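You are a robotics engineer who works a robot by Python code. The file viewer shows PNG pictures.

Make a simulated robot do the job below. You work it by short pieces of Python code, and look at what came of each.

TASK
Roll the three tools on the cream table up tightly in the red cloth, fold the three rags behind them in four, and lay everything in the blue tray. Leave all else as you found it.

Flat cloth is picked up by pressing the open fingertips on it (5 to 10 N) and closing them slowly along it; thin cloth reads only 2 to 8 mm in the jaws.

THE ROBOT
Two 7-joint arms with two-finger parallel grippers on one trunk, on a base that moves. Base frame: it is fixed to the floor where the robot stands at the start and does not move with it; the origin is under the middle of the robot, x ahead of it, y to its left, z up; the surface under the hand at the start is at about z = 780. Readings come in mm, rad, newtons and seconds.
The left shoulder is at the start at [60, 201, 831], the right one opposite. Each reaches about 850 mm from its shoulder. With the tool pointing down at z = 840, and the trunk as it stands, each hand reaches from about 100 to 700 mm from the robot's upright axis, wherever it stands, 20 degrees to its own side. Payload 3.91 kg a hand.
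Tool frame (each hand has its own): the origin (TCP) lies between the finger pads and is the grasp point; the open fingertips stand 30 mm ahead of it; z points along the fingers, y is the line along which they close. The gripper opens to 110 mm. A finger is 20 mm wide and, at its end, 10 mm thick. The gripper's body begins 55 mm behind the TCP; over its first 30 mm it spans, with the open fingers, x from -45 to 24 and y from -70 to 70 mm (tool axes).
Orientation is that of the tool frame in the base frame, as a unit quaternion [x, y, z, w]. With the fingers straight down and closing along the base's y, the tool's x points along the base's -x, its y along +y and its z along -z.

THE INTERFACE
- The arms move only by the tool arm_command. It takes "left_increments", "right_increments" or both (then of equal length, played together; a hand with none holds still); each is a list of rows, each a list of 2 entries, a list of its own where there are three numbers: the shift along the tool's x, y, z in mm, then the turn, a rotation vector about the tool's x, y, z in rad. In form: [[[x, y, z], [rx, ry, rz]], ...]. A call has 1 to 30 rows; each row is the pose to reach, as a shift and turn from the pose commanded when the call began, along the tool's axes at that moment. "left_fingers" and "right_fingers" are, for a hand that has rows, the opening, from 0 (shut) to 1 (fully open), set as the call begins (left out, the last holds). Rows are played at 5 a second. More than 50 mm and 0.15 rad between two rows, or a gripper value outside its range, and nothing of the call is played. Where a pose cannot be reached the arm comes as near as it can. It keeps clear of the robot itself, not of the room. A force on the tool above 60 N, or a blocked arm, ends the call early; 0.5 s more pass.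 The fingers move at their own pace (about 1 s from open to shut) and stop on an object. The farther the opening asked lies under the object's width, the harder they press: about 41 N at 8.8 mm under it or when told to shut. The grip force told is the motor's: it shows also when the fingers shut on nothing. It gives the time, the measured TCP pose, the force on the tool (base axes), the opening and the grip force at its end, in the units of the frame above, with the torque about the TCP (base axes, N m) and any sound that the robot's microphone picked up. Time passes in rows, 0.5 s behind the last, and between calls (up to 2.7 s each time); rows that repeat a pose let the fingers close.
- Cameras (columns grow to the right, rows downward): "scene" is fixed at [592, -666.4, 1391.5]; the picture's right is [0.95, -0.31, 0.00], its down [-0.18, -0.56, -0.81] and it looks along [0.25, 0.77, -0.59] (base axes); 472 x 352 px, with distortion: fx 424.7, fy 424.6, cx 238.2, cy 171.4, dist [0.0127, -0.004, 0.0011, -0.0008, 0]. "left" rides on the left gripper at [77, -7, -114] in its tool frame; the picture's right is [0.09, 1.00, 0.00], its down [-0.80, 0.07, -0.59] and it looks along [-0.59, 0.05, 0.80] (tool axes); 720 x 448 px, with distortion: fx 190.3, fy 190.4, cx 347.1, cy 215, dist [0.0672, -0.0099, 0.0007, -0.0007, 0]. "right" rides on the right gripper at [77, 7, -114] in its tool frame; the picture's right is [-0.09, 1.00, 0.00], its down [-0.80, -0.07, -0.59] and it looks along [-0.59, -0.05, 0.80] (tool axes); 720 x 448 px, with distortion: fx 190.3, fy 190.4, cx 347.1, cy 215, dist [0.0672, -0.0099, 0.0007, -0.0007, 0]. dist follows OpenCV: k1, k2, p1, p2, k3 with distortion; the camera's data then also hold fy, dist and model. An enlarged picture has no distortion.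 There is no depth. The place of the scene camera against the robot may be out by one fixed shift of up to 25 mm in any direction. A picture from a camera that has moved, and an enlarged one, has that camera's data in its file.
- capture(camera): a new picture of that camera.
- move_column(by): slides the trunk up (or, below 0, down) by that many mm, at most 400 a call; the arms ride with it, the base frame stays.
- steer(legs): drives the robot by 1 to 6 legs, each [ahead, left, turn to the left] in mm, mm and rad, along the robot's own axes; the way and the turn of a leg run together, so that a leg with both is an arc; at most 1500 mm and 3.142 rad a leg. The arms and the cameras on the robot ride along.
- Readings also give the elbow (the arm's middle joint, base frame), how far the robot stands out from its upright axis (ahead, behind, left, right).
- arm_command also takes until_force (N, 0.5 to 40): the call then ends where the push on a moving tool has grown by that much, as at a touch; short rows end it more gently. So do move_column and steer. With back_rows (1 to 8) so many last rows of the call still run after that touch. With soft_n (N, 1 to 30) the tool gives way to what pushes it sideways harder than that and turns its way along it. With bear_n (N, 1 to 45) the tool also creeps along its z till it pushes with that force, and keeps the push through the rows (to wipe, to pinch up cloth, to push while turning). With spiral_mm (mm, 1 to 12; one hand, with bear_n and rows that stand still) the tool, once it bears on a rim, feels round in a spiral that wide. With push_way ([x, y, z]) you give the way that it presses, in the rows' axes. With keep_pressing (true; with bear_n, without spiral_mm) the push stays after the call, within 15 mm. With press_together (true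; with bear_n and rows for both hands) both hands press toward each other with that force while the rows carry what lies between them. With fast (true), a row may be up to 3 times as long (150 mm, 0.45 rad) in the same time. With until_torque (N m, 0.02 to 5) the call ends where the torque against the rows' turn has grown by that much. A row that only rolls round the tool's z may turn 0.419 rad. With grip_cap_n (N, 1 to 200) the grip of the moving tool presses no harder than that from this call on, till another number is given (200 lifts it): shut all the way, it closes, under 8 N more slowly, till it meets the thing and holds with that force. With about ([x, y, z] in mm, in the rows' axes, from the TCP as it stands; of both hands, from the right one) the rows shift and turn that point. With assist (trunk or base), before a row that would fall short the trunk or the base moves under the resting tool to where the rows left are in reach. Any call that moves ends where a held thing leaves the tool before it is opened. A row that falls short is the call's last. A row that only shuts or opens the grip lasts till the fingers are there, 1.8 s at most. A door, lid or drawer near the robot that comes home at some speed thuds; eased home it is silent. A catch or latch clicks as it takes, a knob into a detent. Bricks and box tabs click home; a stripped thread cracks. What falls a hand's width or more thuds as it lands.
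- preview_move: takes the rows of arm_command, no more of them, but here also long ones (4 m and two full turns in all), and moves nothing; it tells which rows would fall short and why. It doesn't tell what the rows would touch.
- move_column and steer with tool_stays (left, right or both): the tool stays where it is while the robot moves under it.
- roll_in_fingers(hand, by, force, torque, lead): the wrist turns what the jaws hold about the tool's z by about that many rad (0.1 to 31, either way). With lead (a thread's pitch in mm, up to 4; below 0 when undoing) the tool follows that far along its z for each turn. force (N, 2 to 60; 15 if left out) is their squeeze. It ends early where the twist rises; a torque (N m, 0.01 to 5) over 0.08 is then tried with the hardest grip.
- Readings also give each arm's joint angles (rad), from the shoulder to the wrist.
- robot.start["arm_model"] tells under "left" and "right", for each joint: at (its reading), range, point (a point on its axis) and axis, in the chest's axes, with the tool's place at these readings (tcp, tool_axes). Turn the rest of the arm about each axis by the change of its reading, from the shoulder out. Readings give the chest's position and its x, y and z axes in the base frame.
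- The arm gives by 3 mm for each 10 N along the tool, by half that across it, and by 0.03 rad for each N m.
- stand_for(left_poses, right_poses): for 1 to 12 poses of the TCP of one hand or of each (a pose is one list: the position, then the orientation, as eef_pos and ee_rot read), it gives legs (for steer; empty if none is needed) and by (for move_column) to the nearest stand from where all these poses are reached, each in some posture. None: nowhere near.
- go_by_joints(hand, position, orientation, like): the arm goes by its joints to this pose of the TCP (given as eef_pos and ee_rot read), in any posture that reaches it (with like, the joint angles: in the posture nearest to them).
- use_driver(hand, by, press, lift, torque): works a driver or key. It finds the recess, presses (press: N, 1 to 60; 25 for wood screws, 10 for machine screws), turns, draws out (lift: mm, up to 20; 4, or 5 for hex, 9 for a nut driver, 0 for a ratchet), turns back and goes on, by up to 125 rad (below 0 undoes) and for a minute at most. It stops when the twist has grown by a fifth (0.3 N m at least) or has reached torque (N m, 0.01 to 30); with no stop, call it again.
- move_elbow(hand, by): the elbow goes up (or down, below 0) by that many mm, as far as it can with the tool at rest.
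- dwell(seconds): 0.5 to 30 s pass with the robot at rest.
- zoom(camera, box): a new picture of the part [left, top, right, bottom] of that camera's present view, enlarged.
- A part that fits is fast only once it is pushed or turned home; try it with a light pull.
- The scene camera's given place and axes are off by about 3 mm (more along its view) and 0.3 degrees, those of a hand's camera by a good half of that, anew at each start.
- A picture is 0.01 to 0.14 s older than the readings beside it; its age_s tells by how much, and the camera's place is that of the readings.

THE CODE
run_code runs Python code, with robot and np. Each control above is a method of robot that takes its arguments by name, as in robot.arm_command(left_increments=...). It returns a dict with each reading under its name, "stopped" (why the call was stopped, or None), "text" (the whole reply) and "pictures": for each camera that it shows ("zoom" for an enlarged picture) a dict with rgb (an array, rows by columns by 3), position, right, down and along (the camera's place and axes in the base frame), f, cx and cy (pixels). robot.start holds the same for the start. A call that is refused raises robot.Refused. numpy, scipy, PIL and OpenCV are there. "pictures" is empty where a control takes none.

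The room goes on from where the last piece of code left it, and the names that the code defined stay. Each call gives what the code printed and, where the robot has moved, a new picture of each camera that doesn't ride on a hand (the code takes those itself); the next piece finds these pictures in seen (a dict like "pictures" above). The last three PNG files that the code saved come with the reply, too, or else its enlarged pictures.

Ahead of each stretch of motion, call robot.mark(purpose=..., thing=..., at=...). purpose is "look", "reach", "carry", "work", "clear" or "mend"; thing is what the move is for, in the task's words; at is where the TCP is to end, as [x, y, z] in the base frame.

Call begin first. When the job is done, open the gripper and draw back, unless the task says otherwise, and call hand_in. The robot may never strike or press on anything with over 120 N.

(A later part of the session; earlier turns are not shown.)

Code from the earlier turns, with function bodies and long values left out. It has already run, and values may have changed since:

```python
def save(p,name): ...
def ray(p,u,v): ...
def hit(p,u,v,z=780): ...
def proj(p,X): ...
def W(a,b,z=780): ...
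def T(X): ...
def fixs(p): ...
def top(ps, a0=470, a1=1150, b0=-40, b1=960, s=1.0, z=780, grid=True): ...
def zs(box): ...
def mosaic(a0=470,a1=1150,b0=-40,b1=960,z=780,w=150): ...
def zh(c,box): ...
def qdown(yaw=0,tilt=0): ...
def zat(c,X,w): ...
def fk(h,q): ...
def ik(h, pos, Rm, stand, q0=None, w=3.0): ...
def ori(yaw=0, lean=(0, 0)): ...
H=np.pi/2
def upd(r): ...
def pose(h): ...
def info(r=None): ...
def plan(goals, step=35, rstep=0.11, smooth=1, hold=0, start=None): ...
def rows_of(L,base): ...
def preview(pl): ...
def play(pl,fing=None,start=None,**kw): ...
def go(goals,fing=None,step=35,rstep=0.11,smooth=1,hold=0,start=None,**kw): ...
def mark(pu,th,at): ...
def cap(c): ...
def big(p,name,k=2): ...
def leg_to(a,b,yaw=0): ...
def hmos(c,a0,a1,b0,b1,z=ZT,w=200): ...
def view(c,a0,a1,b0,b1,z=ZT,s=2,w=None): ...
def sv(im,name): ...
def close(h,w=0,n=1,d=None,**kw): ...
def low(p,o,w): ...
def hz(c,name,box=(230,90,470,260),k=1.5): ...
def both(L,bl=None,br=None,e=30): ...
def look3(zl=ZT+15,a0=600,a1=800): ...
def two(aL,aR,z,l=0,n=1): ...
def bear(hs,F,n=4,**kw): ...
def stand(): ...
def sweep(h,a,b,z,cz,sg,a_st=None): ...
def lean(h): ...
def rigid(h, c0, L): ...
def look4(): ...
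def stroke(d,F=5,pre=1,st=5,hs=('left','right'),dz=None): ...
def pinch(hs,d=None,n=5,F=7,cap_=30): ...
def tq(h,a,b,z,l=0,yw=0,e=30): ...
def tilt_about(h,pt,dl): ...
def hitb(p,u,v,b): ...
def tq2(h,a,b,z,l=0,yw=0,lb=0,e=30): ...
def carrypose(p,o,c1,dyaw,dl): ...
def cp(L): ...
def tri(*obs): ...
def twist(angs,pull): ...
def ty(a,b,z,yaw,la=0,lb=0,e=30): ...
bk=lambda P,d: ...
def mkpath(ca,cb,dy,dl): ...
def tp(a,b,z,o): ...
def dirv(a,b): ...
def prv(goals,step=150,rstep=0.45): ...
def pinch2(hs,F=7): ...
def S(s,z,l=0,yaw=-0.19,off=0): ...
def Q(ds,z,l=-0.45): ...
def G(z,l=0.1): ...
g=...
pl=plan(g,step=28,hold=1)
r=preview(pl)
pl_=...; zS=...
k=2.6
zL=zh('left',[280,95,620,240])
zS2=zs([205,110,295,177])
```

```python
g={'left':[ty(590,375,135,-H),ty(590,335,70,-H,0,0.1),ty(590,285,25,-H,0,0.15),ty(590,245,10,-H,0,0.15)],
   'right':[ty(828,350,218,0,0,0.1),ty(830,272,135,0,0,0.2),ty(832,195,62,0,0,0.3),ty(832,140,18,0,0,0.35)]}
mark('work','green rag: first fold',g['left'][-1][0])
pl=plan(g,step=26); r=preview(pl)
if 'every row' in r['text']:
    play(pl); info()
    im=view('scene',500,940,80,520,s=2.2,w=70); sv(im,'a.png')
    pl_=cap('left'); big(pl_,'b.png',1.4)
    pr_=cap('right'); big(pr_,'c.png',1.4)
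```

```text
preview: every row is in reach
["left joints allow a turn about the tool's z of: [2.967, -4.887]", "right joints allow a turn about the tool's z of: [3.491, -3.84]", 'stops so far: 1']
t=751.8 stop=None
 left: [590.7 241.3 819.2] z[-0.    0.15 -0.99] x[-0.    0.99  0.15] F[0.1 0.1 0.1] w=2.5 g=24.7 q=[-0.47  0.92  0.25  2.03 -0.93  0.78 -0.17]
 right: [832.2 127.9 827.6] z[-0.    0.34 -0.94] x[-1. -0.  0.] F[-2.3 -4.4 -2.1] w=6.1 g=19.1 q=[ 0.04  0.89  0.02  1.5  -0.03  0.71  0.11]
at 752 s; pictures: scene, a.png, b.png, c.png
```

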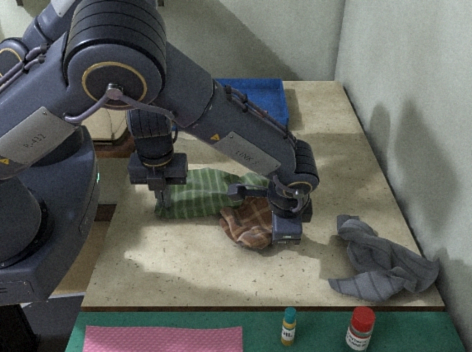

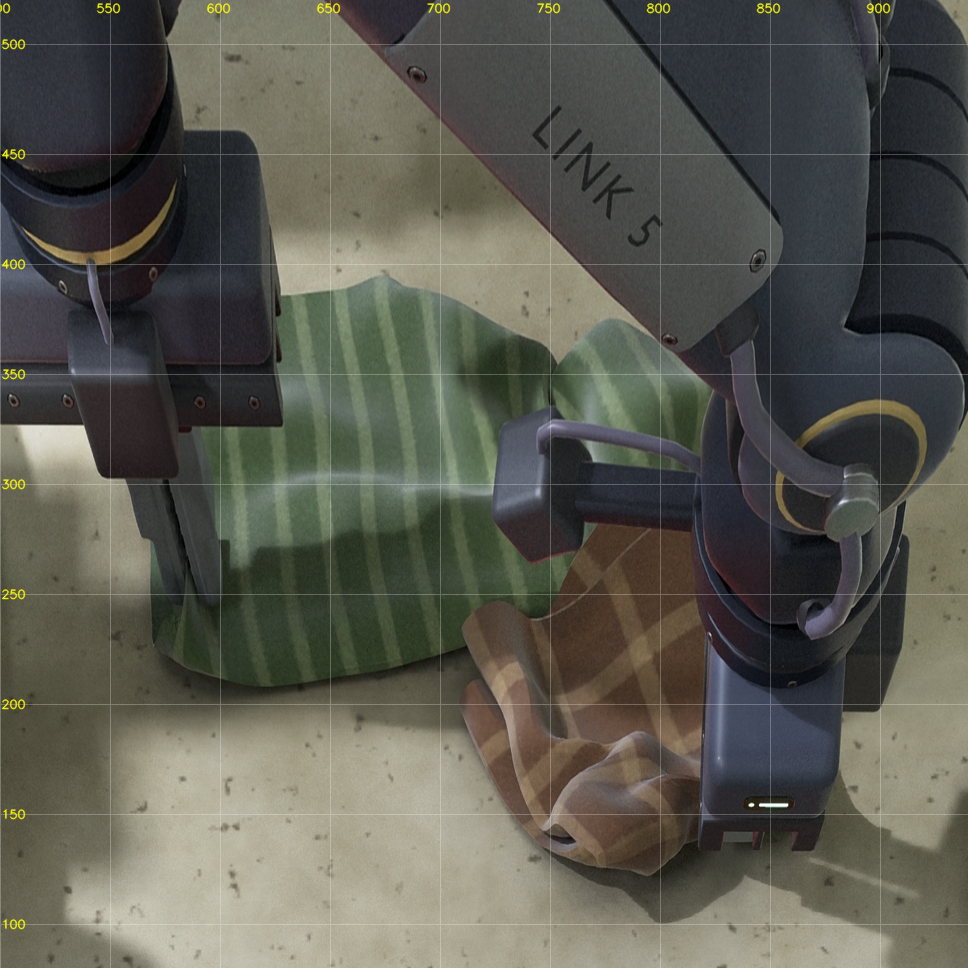

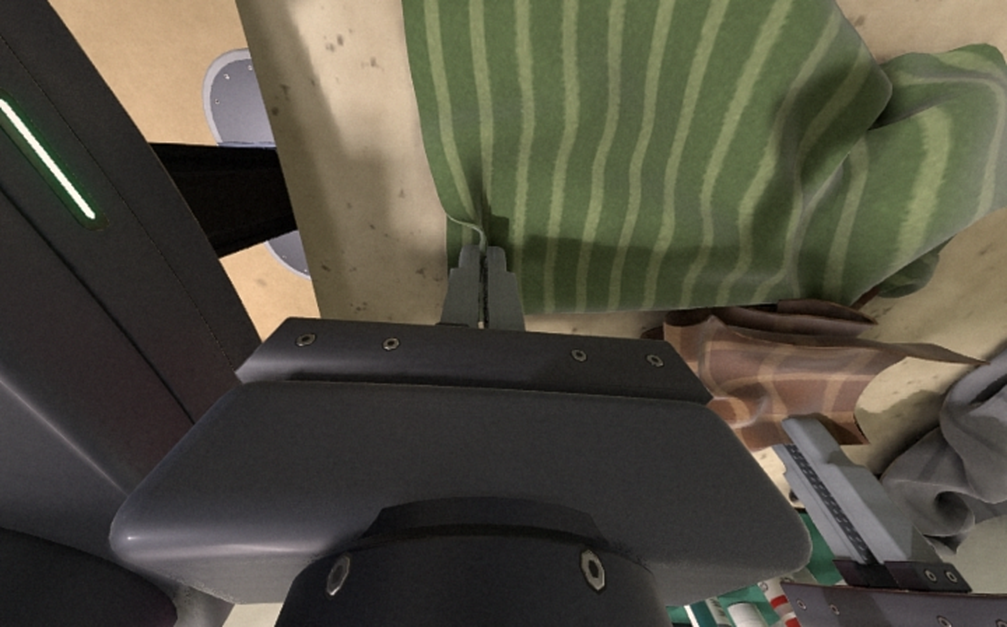

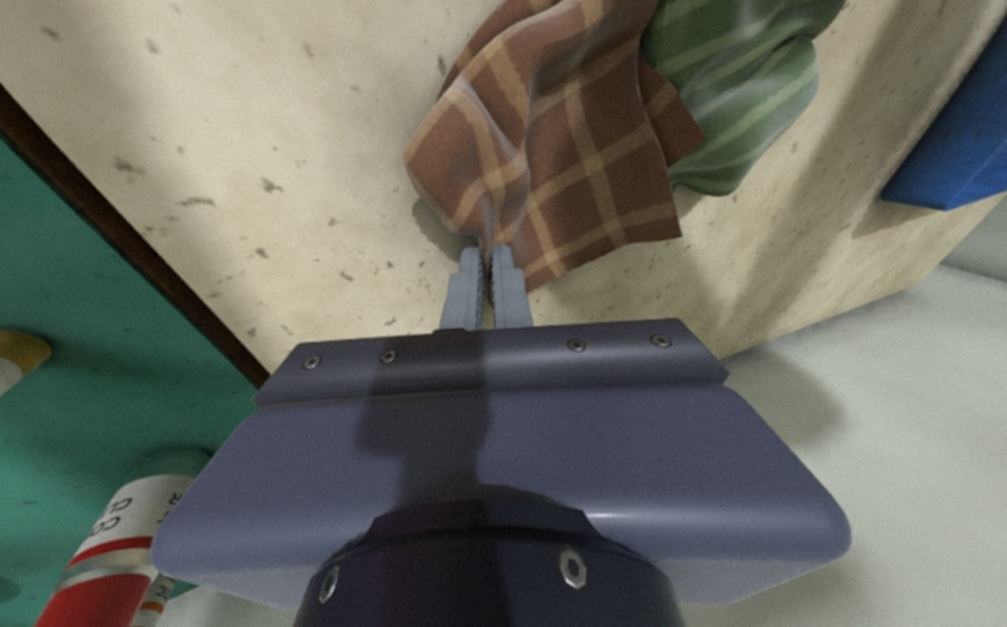

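```python
mark('clear','green and brown rag',ty(832,125,55,0,0,0.3)[0])
L0,R0=pose('left'),pose('right')
go({'left':[bk(L0,1),bk(L0,6),bk(L0,42)],'right':[bk(R0,-4),bk(R0,2),bk(R0,40)]},fing={'left':30,'right':34},step=14,smooth=0)
mark('reach','upper corners of the green rag',ty(830,365,60,-2.0)[0])
pl=plan({'left':[ty(585,310,75,-0.8),ty(582,372,60,0.0)],'right':[ty(835,220,100,0.6,0,0.15),ty(815,370,90,1.2,0.03,0.05)]},step=34,rstep=0.14); r=preview(pl)
if 'every row' in r['text']:
    play(pl,fing={'left':46,'right':46}); info()
    im=view('scene',500,940,80,520,s=2.2,w=70); sv(im,'a.png')
    im=view('left',520,680,200,440,s=4); sv(im,'b.png')
    im=view('right',690,900,190,420,s=4); sv(im,'c.png')
```

```text
["left joints allow a turn about the tool's z of: [2.967, -4.712]", "right joints allow a turn about the tool's z of: [3.491, -3.665]", 'stops so far: 1']
preview: every row is in reach
["left joints allow a turn about the tool's z of: [4.189, -3.84]", "right joints allow a turn about the tool's z of: [3.84, -2.793]", 'stops so far: 1']
t=757.3 stop=None
 left: [582.  372.4 868.8] z[ 0.   -0.01 -1.  ] x[-1.  0. -0.] F[ 0.1 -0.1 -0.3] w=45.6 g=0.1 q=[-0.34  0.49 -0.07  2.27 -0.59  0.55  0.68]
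 right: [815.8 369.2 900.8] z[ 0.03  0.05 -1.  ] x[-0.36 -0.93 -0.06] F[-0.3 -0.9 -0.1] w=46.2 g=0.0 q=[-0.49  1.18  0.13  0.98 -0.43  1.16 -0.33]
at 757 s; pictures: scene, a.png, b.png, c.png
```

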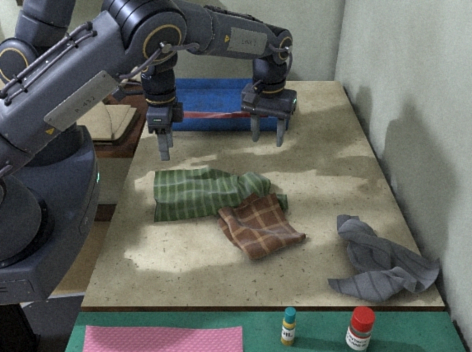

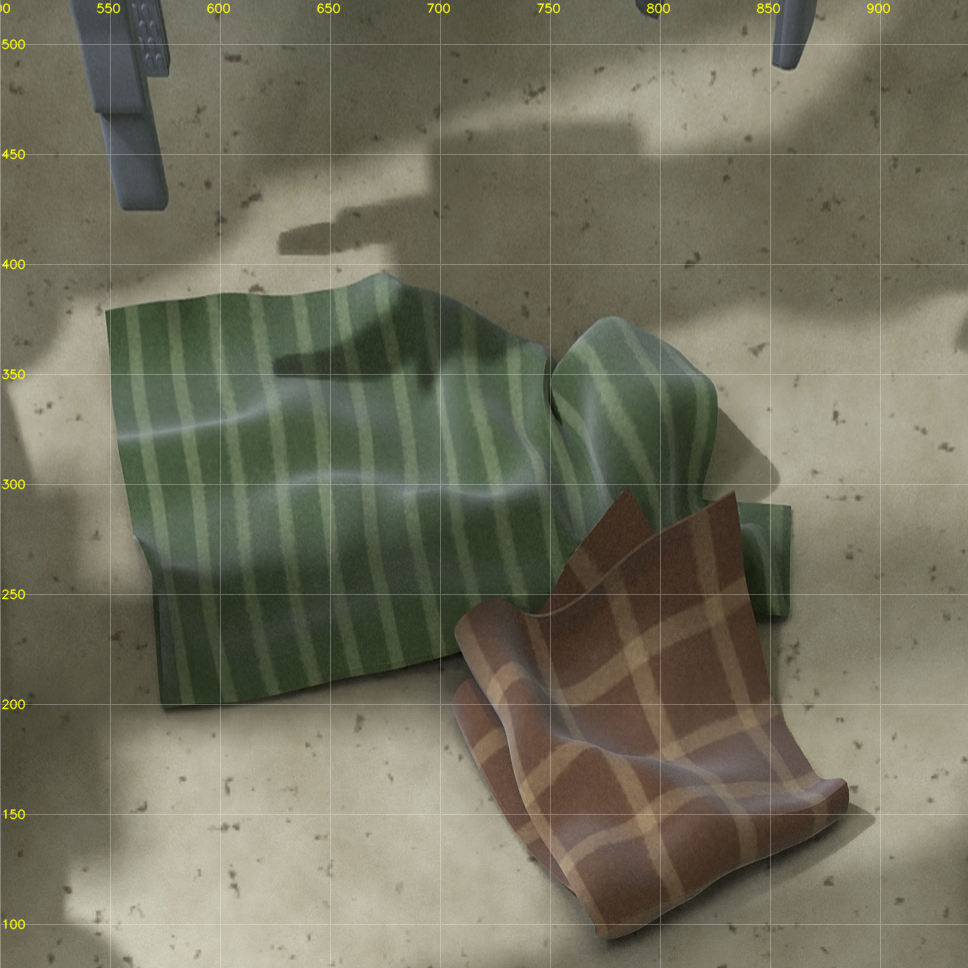

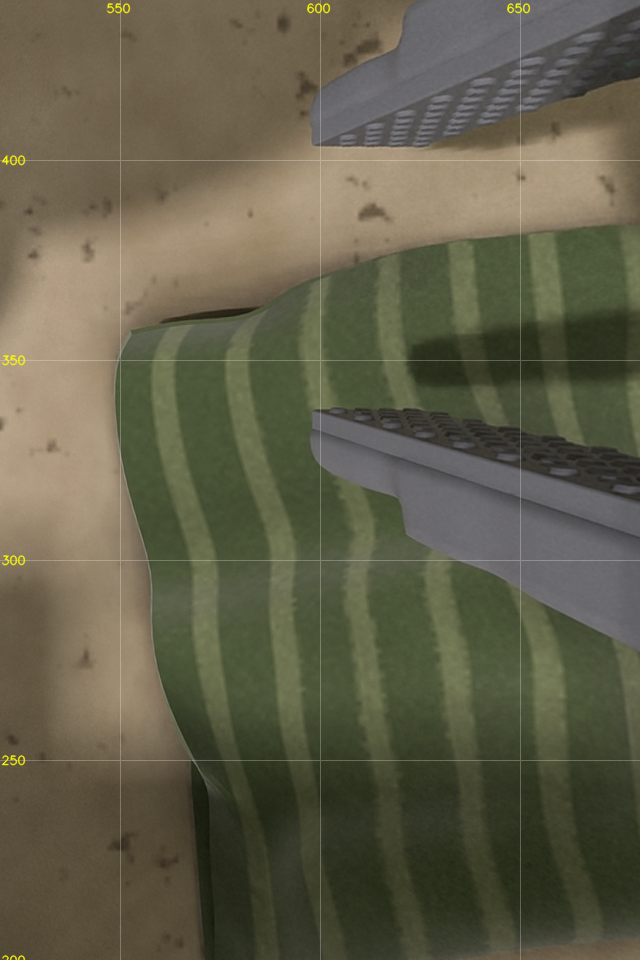

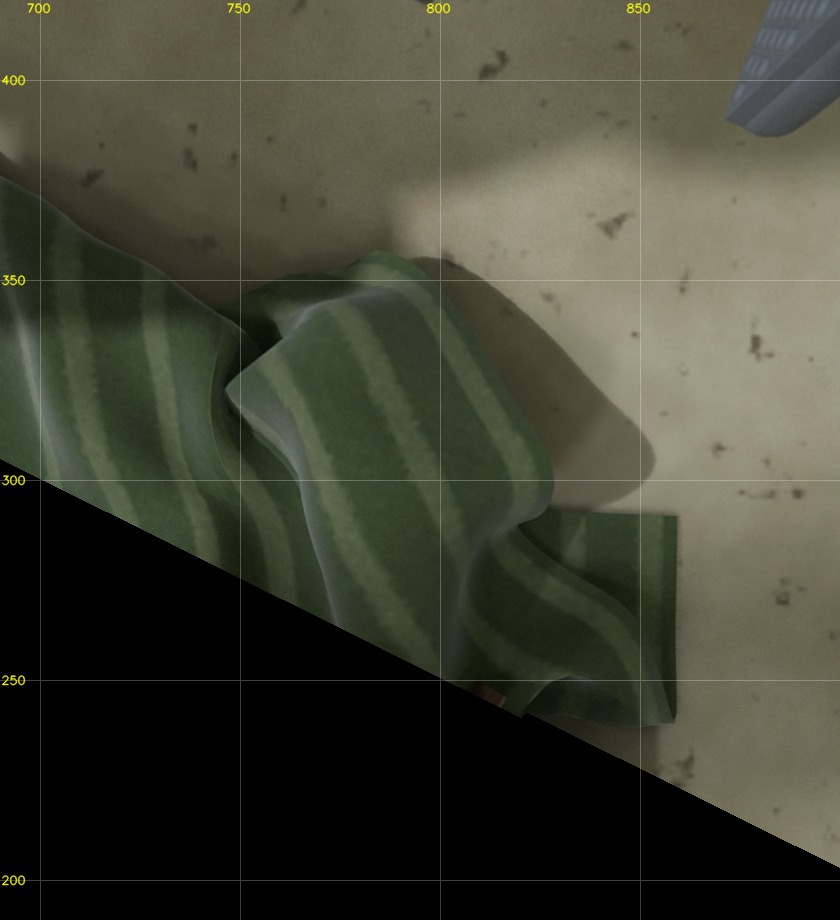

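```python
pl=plan({'right':[ty(800,400,75,2.2,0.0,0.0),ty(775,400,60,3.0,0,0.0)]},step=30,rstep=0.14); r=preview(pl)
if 'every row' in r['text']:
    play(pl); info()
    pr_=cap('right'); big(pr_,'b.png',1.4); uv=proj(pr_,W(775,335,795)); print(uv)
    zR=zh('right',[uv[0]-90,uv[1]-70,uv[0]+90,uv[1]+50]); big(zR,'c.png',1.7)
    pl_=cap('left'); big(pl_,'a.png',1.4)
```

```text
preview: every row is in reach
["right joints allow a turn about the tool's z of: [5.585, -1.222]", 'stops so far: 1']
t=761.0 stop=None
 left: [582.  372.6 868.7] z[ 0.   -0.01 -1.  ] x[-1.  0. -0.] F[-0.   0.1 -0.3] w=45.6 g=0.0 q=[-0.34  0.49 -0.07  2.27 -0.59  0.55  0.68]
 right: [774.7 400.  869.4] z[-0. -0. -1.] x[ 0.99 -0.14 -0.  ] F[0.7 1.8 1.4] w=46.2 g=0.1 q=[-0.44  1.28  0.4   0.98 -0.71  1.24 -1.92]
[410.71309219 151.95364013]
at 761 s; pictures: scene, b.png, c.png, a.png
```

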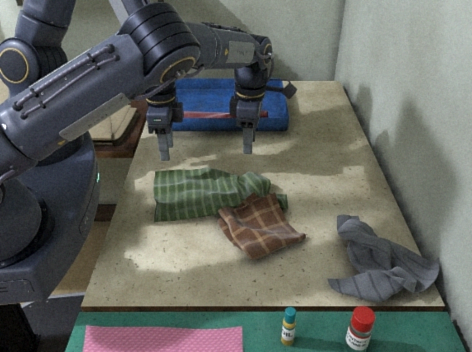

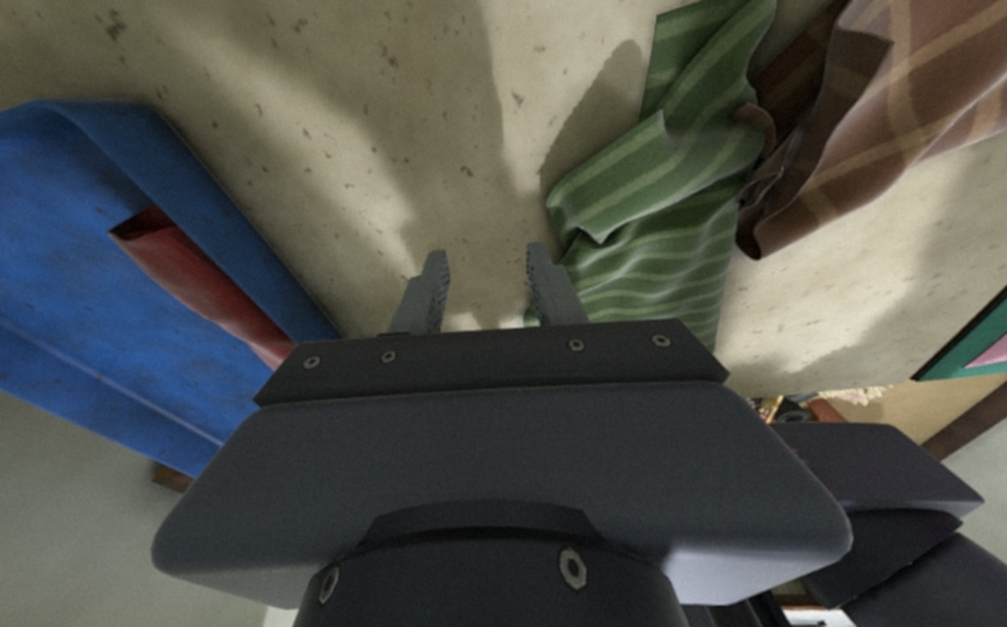

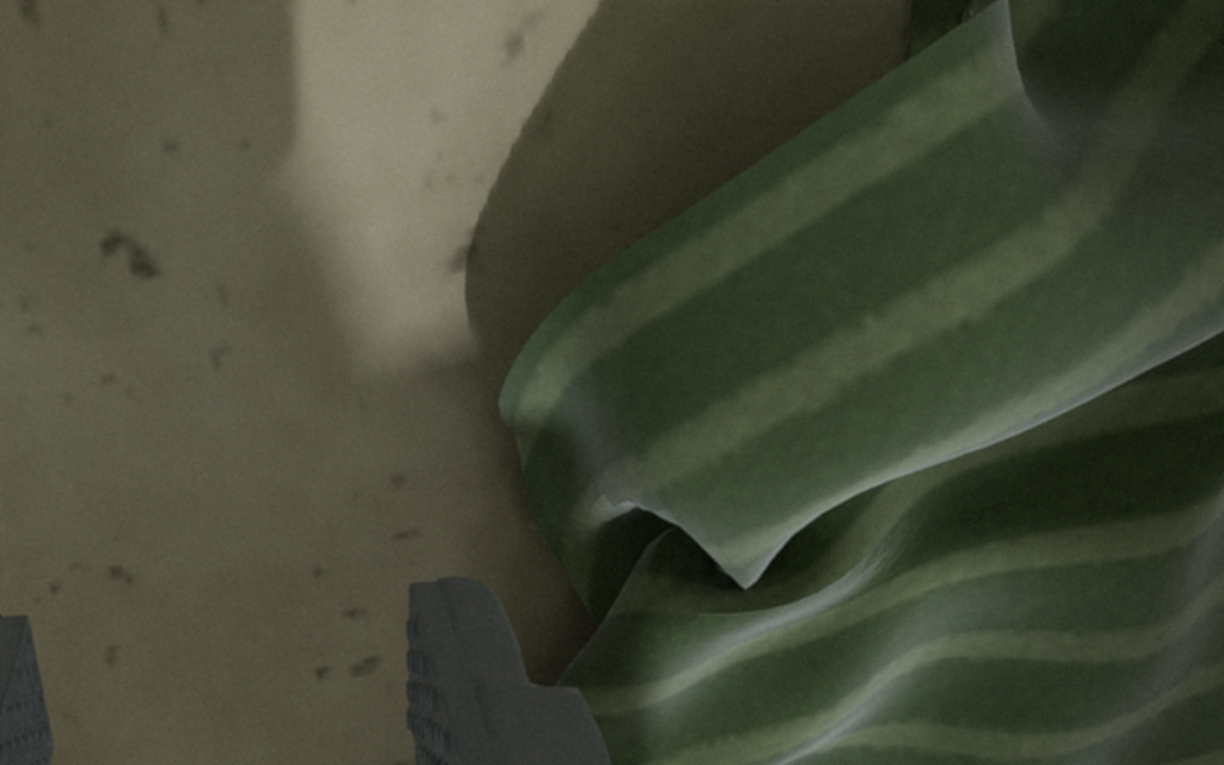

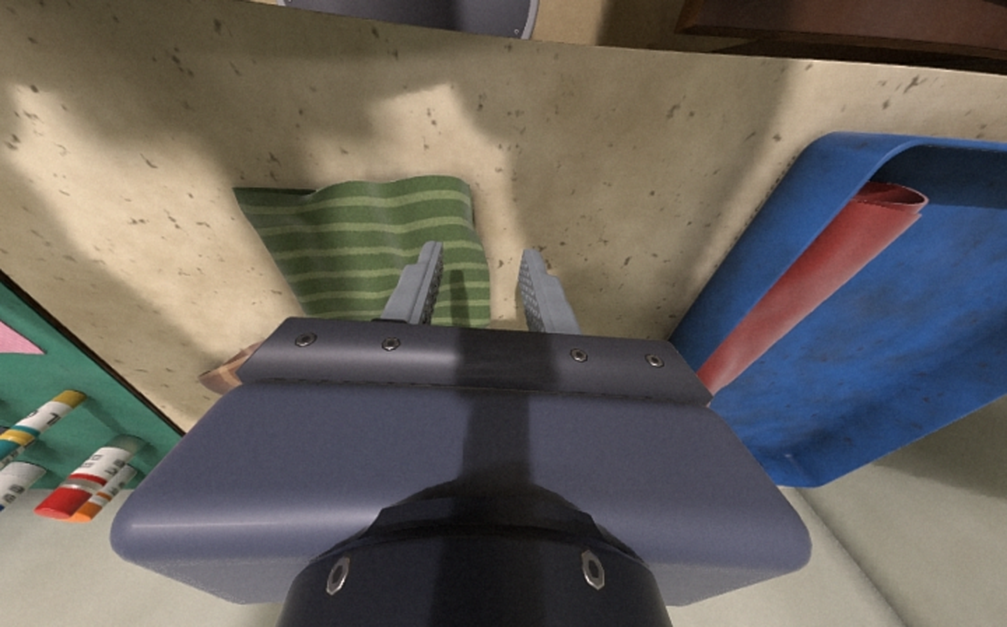

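```python
pl=plan({'left':[ty(571,352,32,0.08),ty(569,349,4,0.1)],'right':[ty(784,346,48,3.55),ty(786,341,5,3.59)]},step=20,rstep=0.13); r=preview(pl)
if 'every row' in r['text']:
    play(pl); pinch2(['left','right']); info()
    z=zh('left',[230,80,470,250]); big(z,'b.png',1.2)
    z=zh('right',[230,60,500,250]); big(z,'c.png',1.2)
```

```text
preview: every row is in reach
["left joints allow a turn about the tool's z of: [4.538, -3.84]", "right joints allow a turn about the tool's z of: [6.283, -0.524]", 'stops so far: 1']
t=770.0 stop=None
 left: [569.8 348.4 811.5] z[-0.  0. -1.] x[-0.99 -0.1   0.  ] F[ 0.2 -0.4  7.9] w=2.3 g=25.1 q=[-0.48  0.72 -0.21  2.3  -0.69  0.31  0.98]
 right: [786.5 340.5 811.7] z[ 0. -0. -1.] x[ 0.9   0.43 -0.  ] F[0.1 1.8 7.3] w=3.1 g=25.4 q=[-0.26  1.28  0.46  1.17 -0.88  1.1  -2.47]
at 770 s; pictures: scene, b.png, c.png
```

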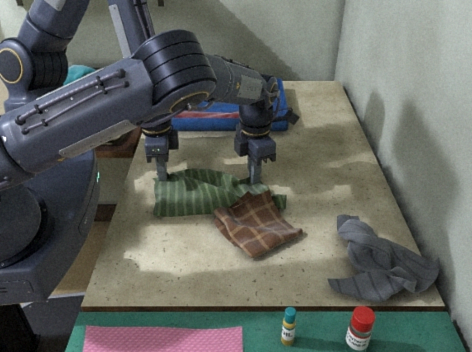

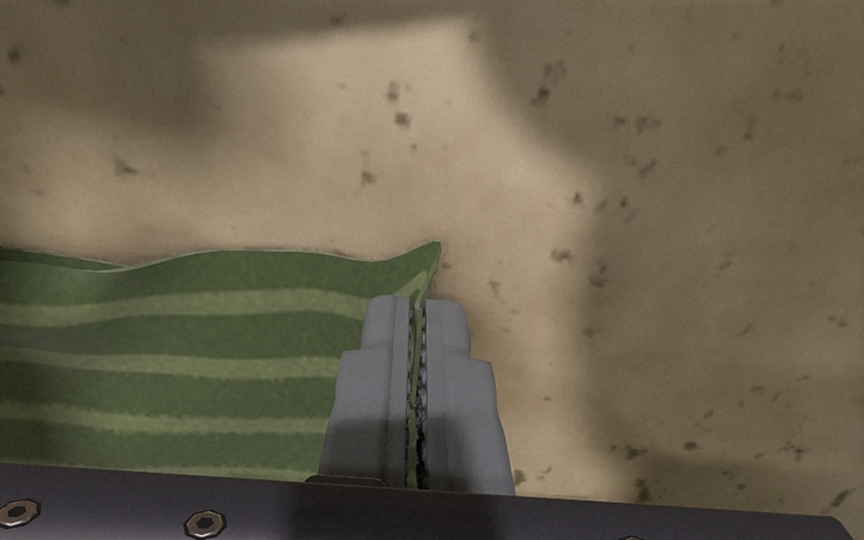

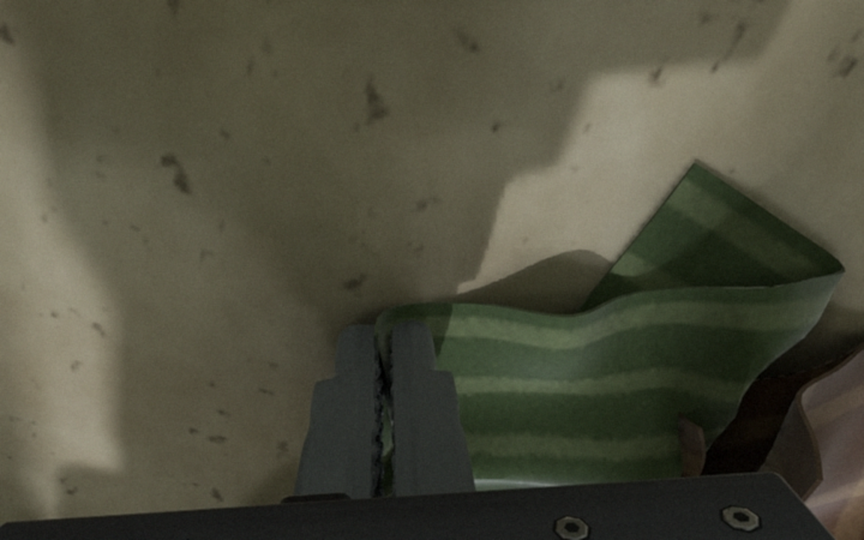

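```python
mark('work','green rag: first fold',ty(566,262,10,0.08)[0])
g={'left':[ty(569,325,55,0.08),ty(568,275,110,0.08),ty(568,225,132,0.08)],'right':[ty(800,325,45,3.45),ty(822,295,85,3.3),ty(836,255,108,3.22)]}
pl=plan(g,step=22); r=preview(pl)
if 'every row' in r['text']:
    play(pl); info()
    zS=zs([135,120,315,255]); big(zS,'a.png',2.6)
    pl_=cap('left'); big(pl_,'b.png',1.4)
    pr_=cap('right'); big(pr_,'c.png',1.4)
```

```text
preview: every row is in reach
["left joints allow a turn about the tool's z of: [4.712, -2.793]", "right joints allow a turn about the tool's z of: [5.934, -0.698]", 'stops so far: 1']
t=772.9 stop=None
 left: [569.2 224.7 939.7] z[ 0.  0. -1.] x[-1.   -0.08 -0.  ] F[ 5.1  0.4 -0.7] w=2.3 g=24.7 q=[-0.73  0.53  0.08  2.06 -0.39  0.84  1.06]
 right: [833.7 254.1 914.8] z[-0.01  0.   -1.  ] x[ 1.    0.08 -0.01] F[-4.8  1.2  1.5] w=3.1 g=24.8 q=[-0.15  1.03  0.45  1.18 -0.74  1.25 -2.34]
at 773 s; pictures: scene, a.png, b.png, c.png
```

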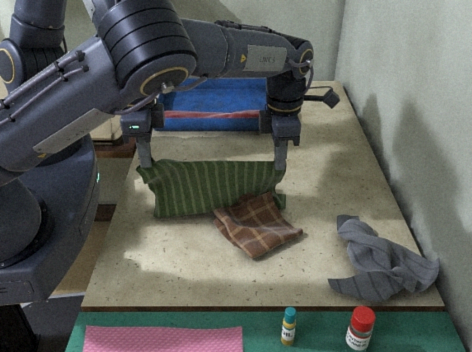

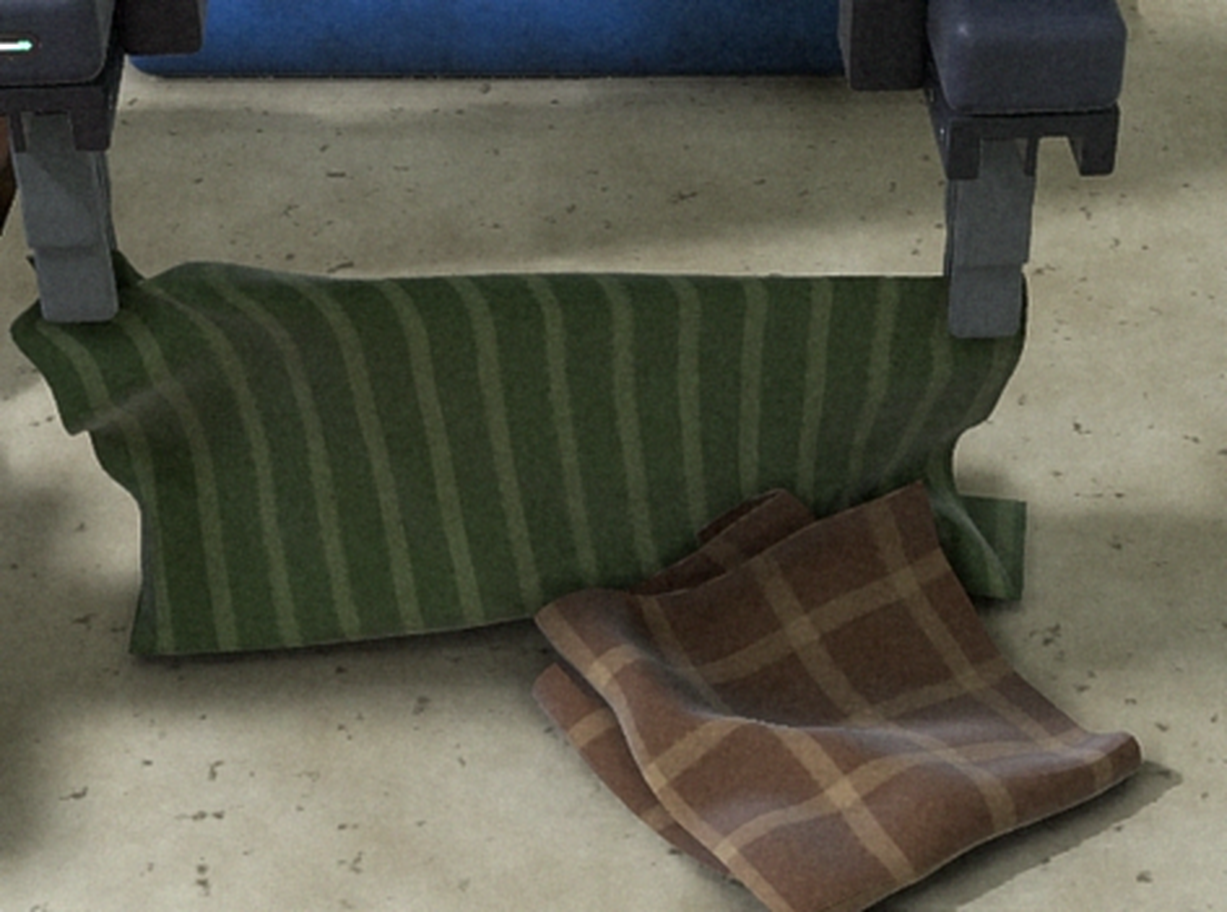

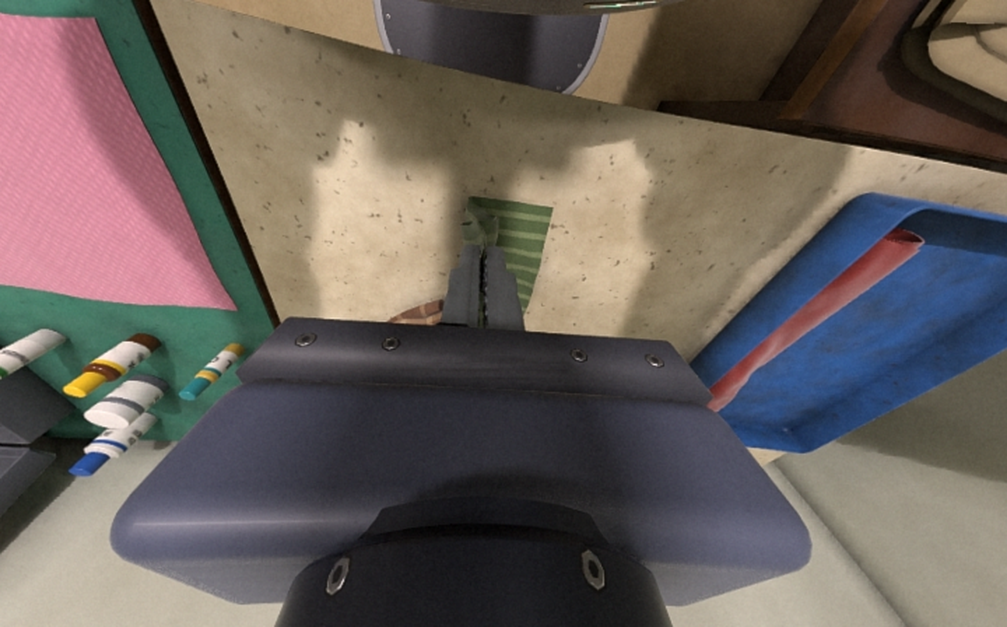

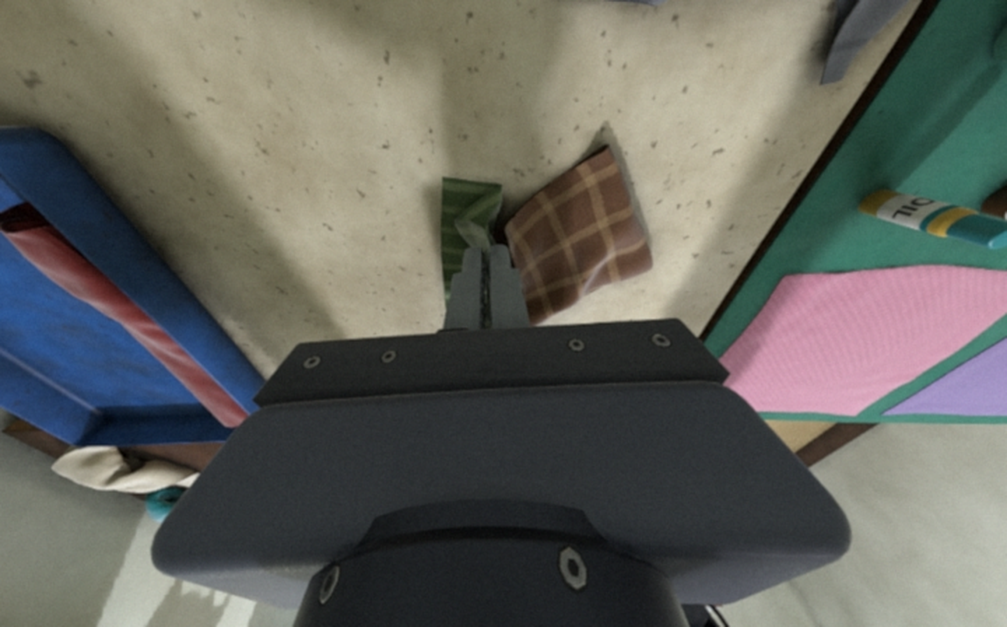

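```python
print(T(hit(pl_,553/1.4,207/1.4)),T(hit(pl_,470/1.4,197/1.4)),T(hit(pr_,443/1.4,177/1.4)),T(hit(pr_,501/1.4,184/1.4)))
g={'left':[ty(573,200,110,0.08,0,0.1),ty(575,172,82,0.08,0,0.1),ty(575,180,72,0.08,0,0),ty(574,215,55,0.08,0,-0.15)],
   'right':[ty(832,232,90,3.22,0,0.1),ty(832,205,66,3.22,0,0.1),ty(832,210,60,3.22,0,0),ty(832,235,46,3.22,0,-0.15)]}
pl=plan(g,step=16); r=preview(pl)
if 'every row' in r['text']:
    play(pl); info()
    zS=zs([135,120,315,255]); big(zS,'a.png',2.6)
    im=view('left',500,660,120,320,s=4); sv(im,'b.png')
    im=view('right',760,920,130,330,s=4); sv(im,'c.png')
```

```text
[565.77241777 292.90979041 780.        ] [570.30656849 208.99802021 780.        ] [859.47711606 290.22816559 780.        ] [853.68898583 240.23778513 780.        ]
preview: every row is in reach
["left joints allow a turn about the tool's z of: [4.712, -3.491]", "right joints allow a turn about the tool's z of: [5.934, -0.698]", 'stops so far: 1']
t=775.8 stop=None
 left: [572.7 220.  864.5] z[-0.   -0.15 -0.99] x[-1.   -0.07  0.01] F[ 2.4 -0.3 -0.2] w=2.3 g=25.1 q=[-0.59  0.69  0.07  2.16 -0.44  0.47  1.02]
 right: [833.3 240.1 856.5] z[ 0.01 -0.15 -0.99] x[ 1.    0.08 -0.  ] F[-1.3  1.2  0.9] w=3.1 g=25.3 q=[-0.19  1.13  0.35  1.18 -0.83  1.23 -2.28]
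at 776 s; pictures: scene, a.png, b.png, c.png
```

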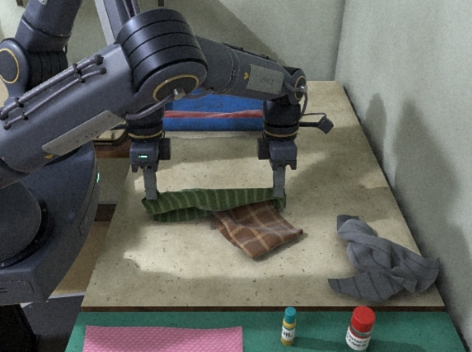

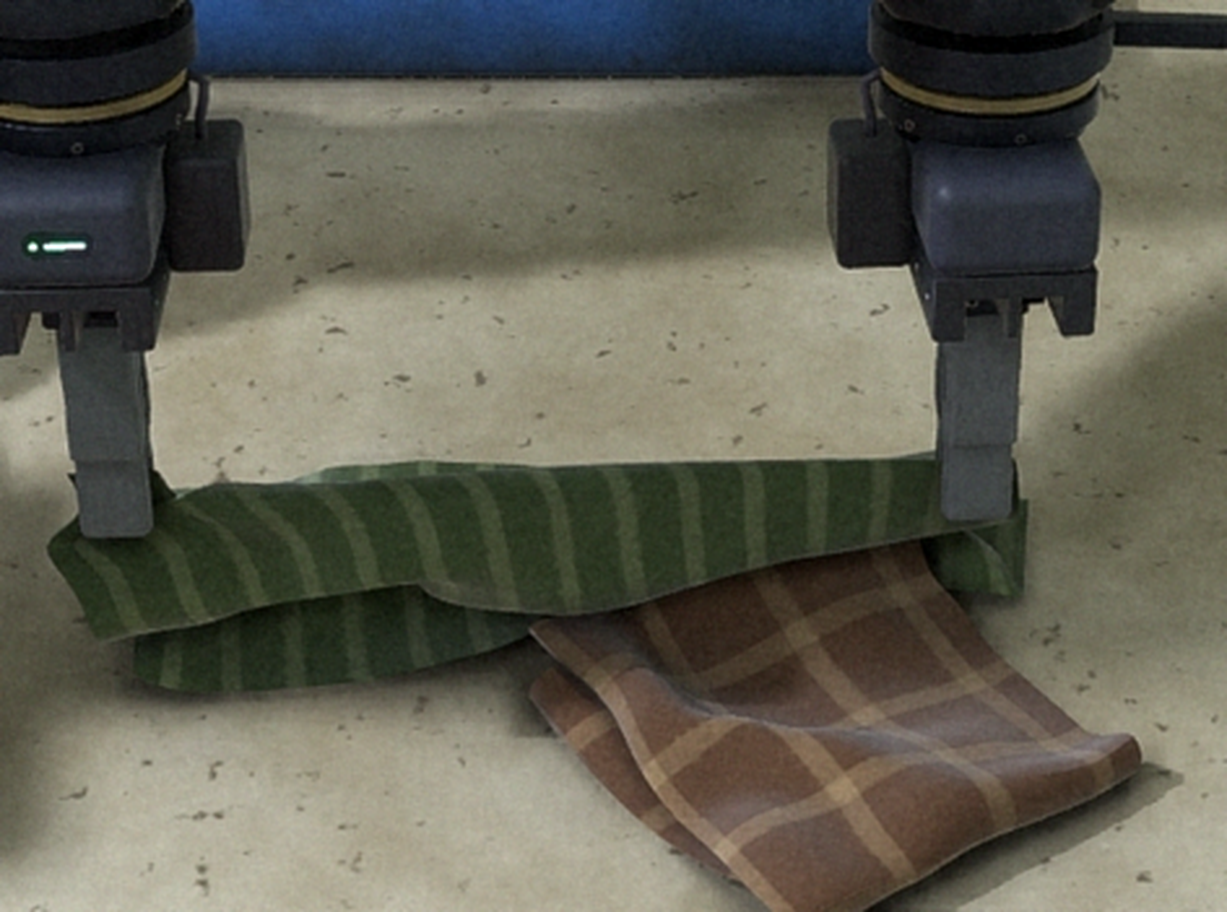

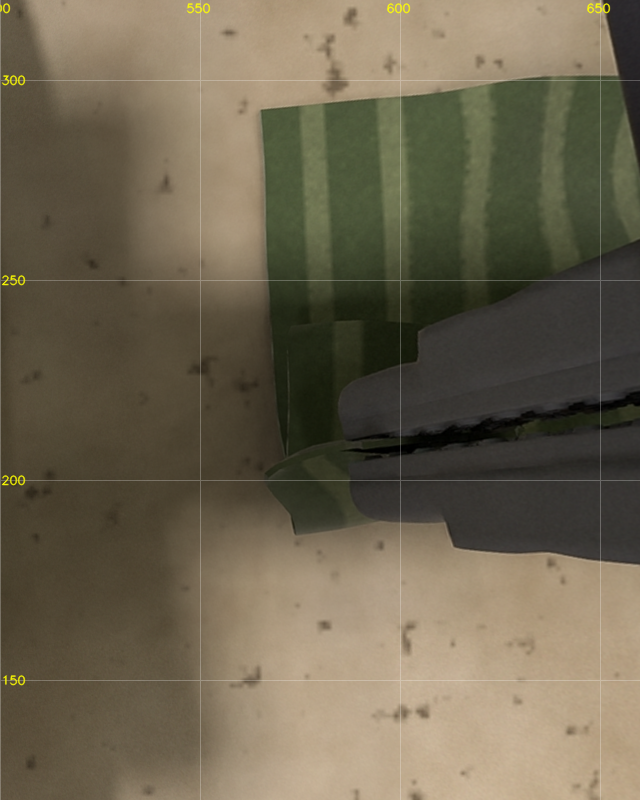

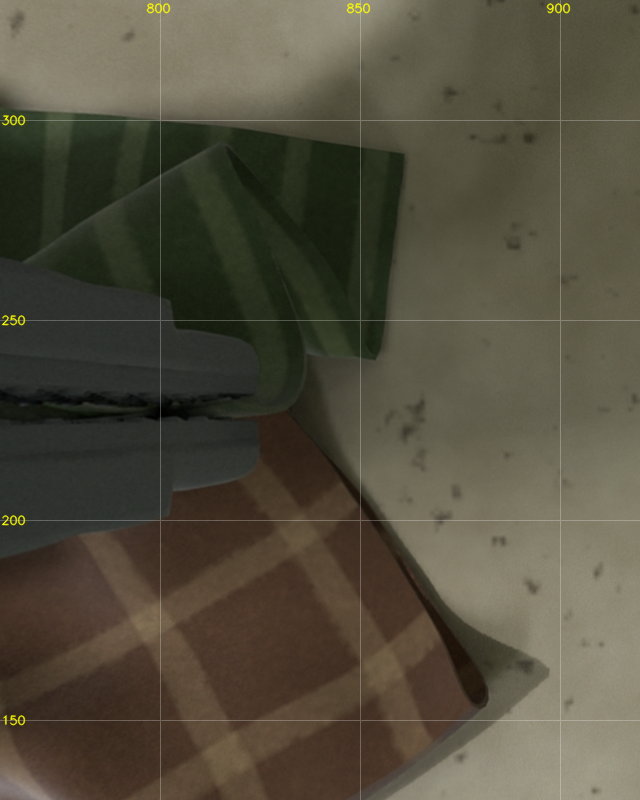

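```python
info()
zs([135,120,315,255])
```

```text
t=775.8 stop=None
 left: [572.7 220.  864.5] z[-0.   -0.15 -0.99] x[-1.   -0.07  0.01] F[ 2.4 -0.3 -0.2] w=2.3 g=25.1 q=[-0.59  0.69  0.07  2.16 -0.44  0.47  1.02]
 right: [833.3 240.1 856.5] z[ 0.01 -0.15 -0.99] x[ 1.    0.08 -0.  ] F[-1.3  1.2  0.9] w=3.1 g=25.3 q=[-0.19  1.13  0.35  1.18 -0.83  1.23 -2.28]
<lambda> (P, d)
at 776 s; pictures: 2334_zoom.png
```

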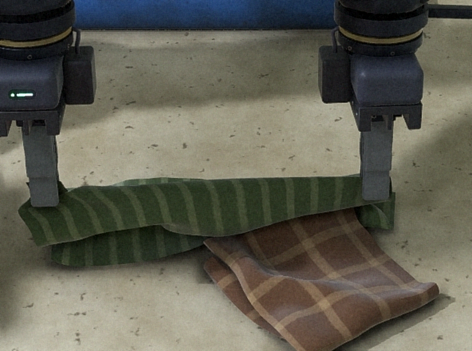

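```python
pl_=cap('left'); pr_=cap('right'); ps_=cap('scene')
big(pl_,'l.png',2); big(pr_,'r.png',2); big(ps_,'s.png',3)
```

```text
at 776 s; pictures: l.png, r.png, s.png
```

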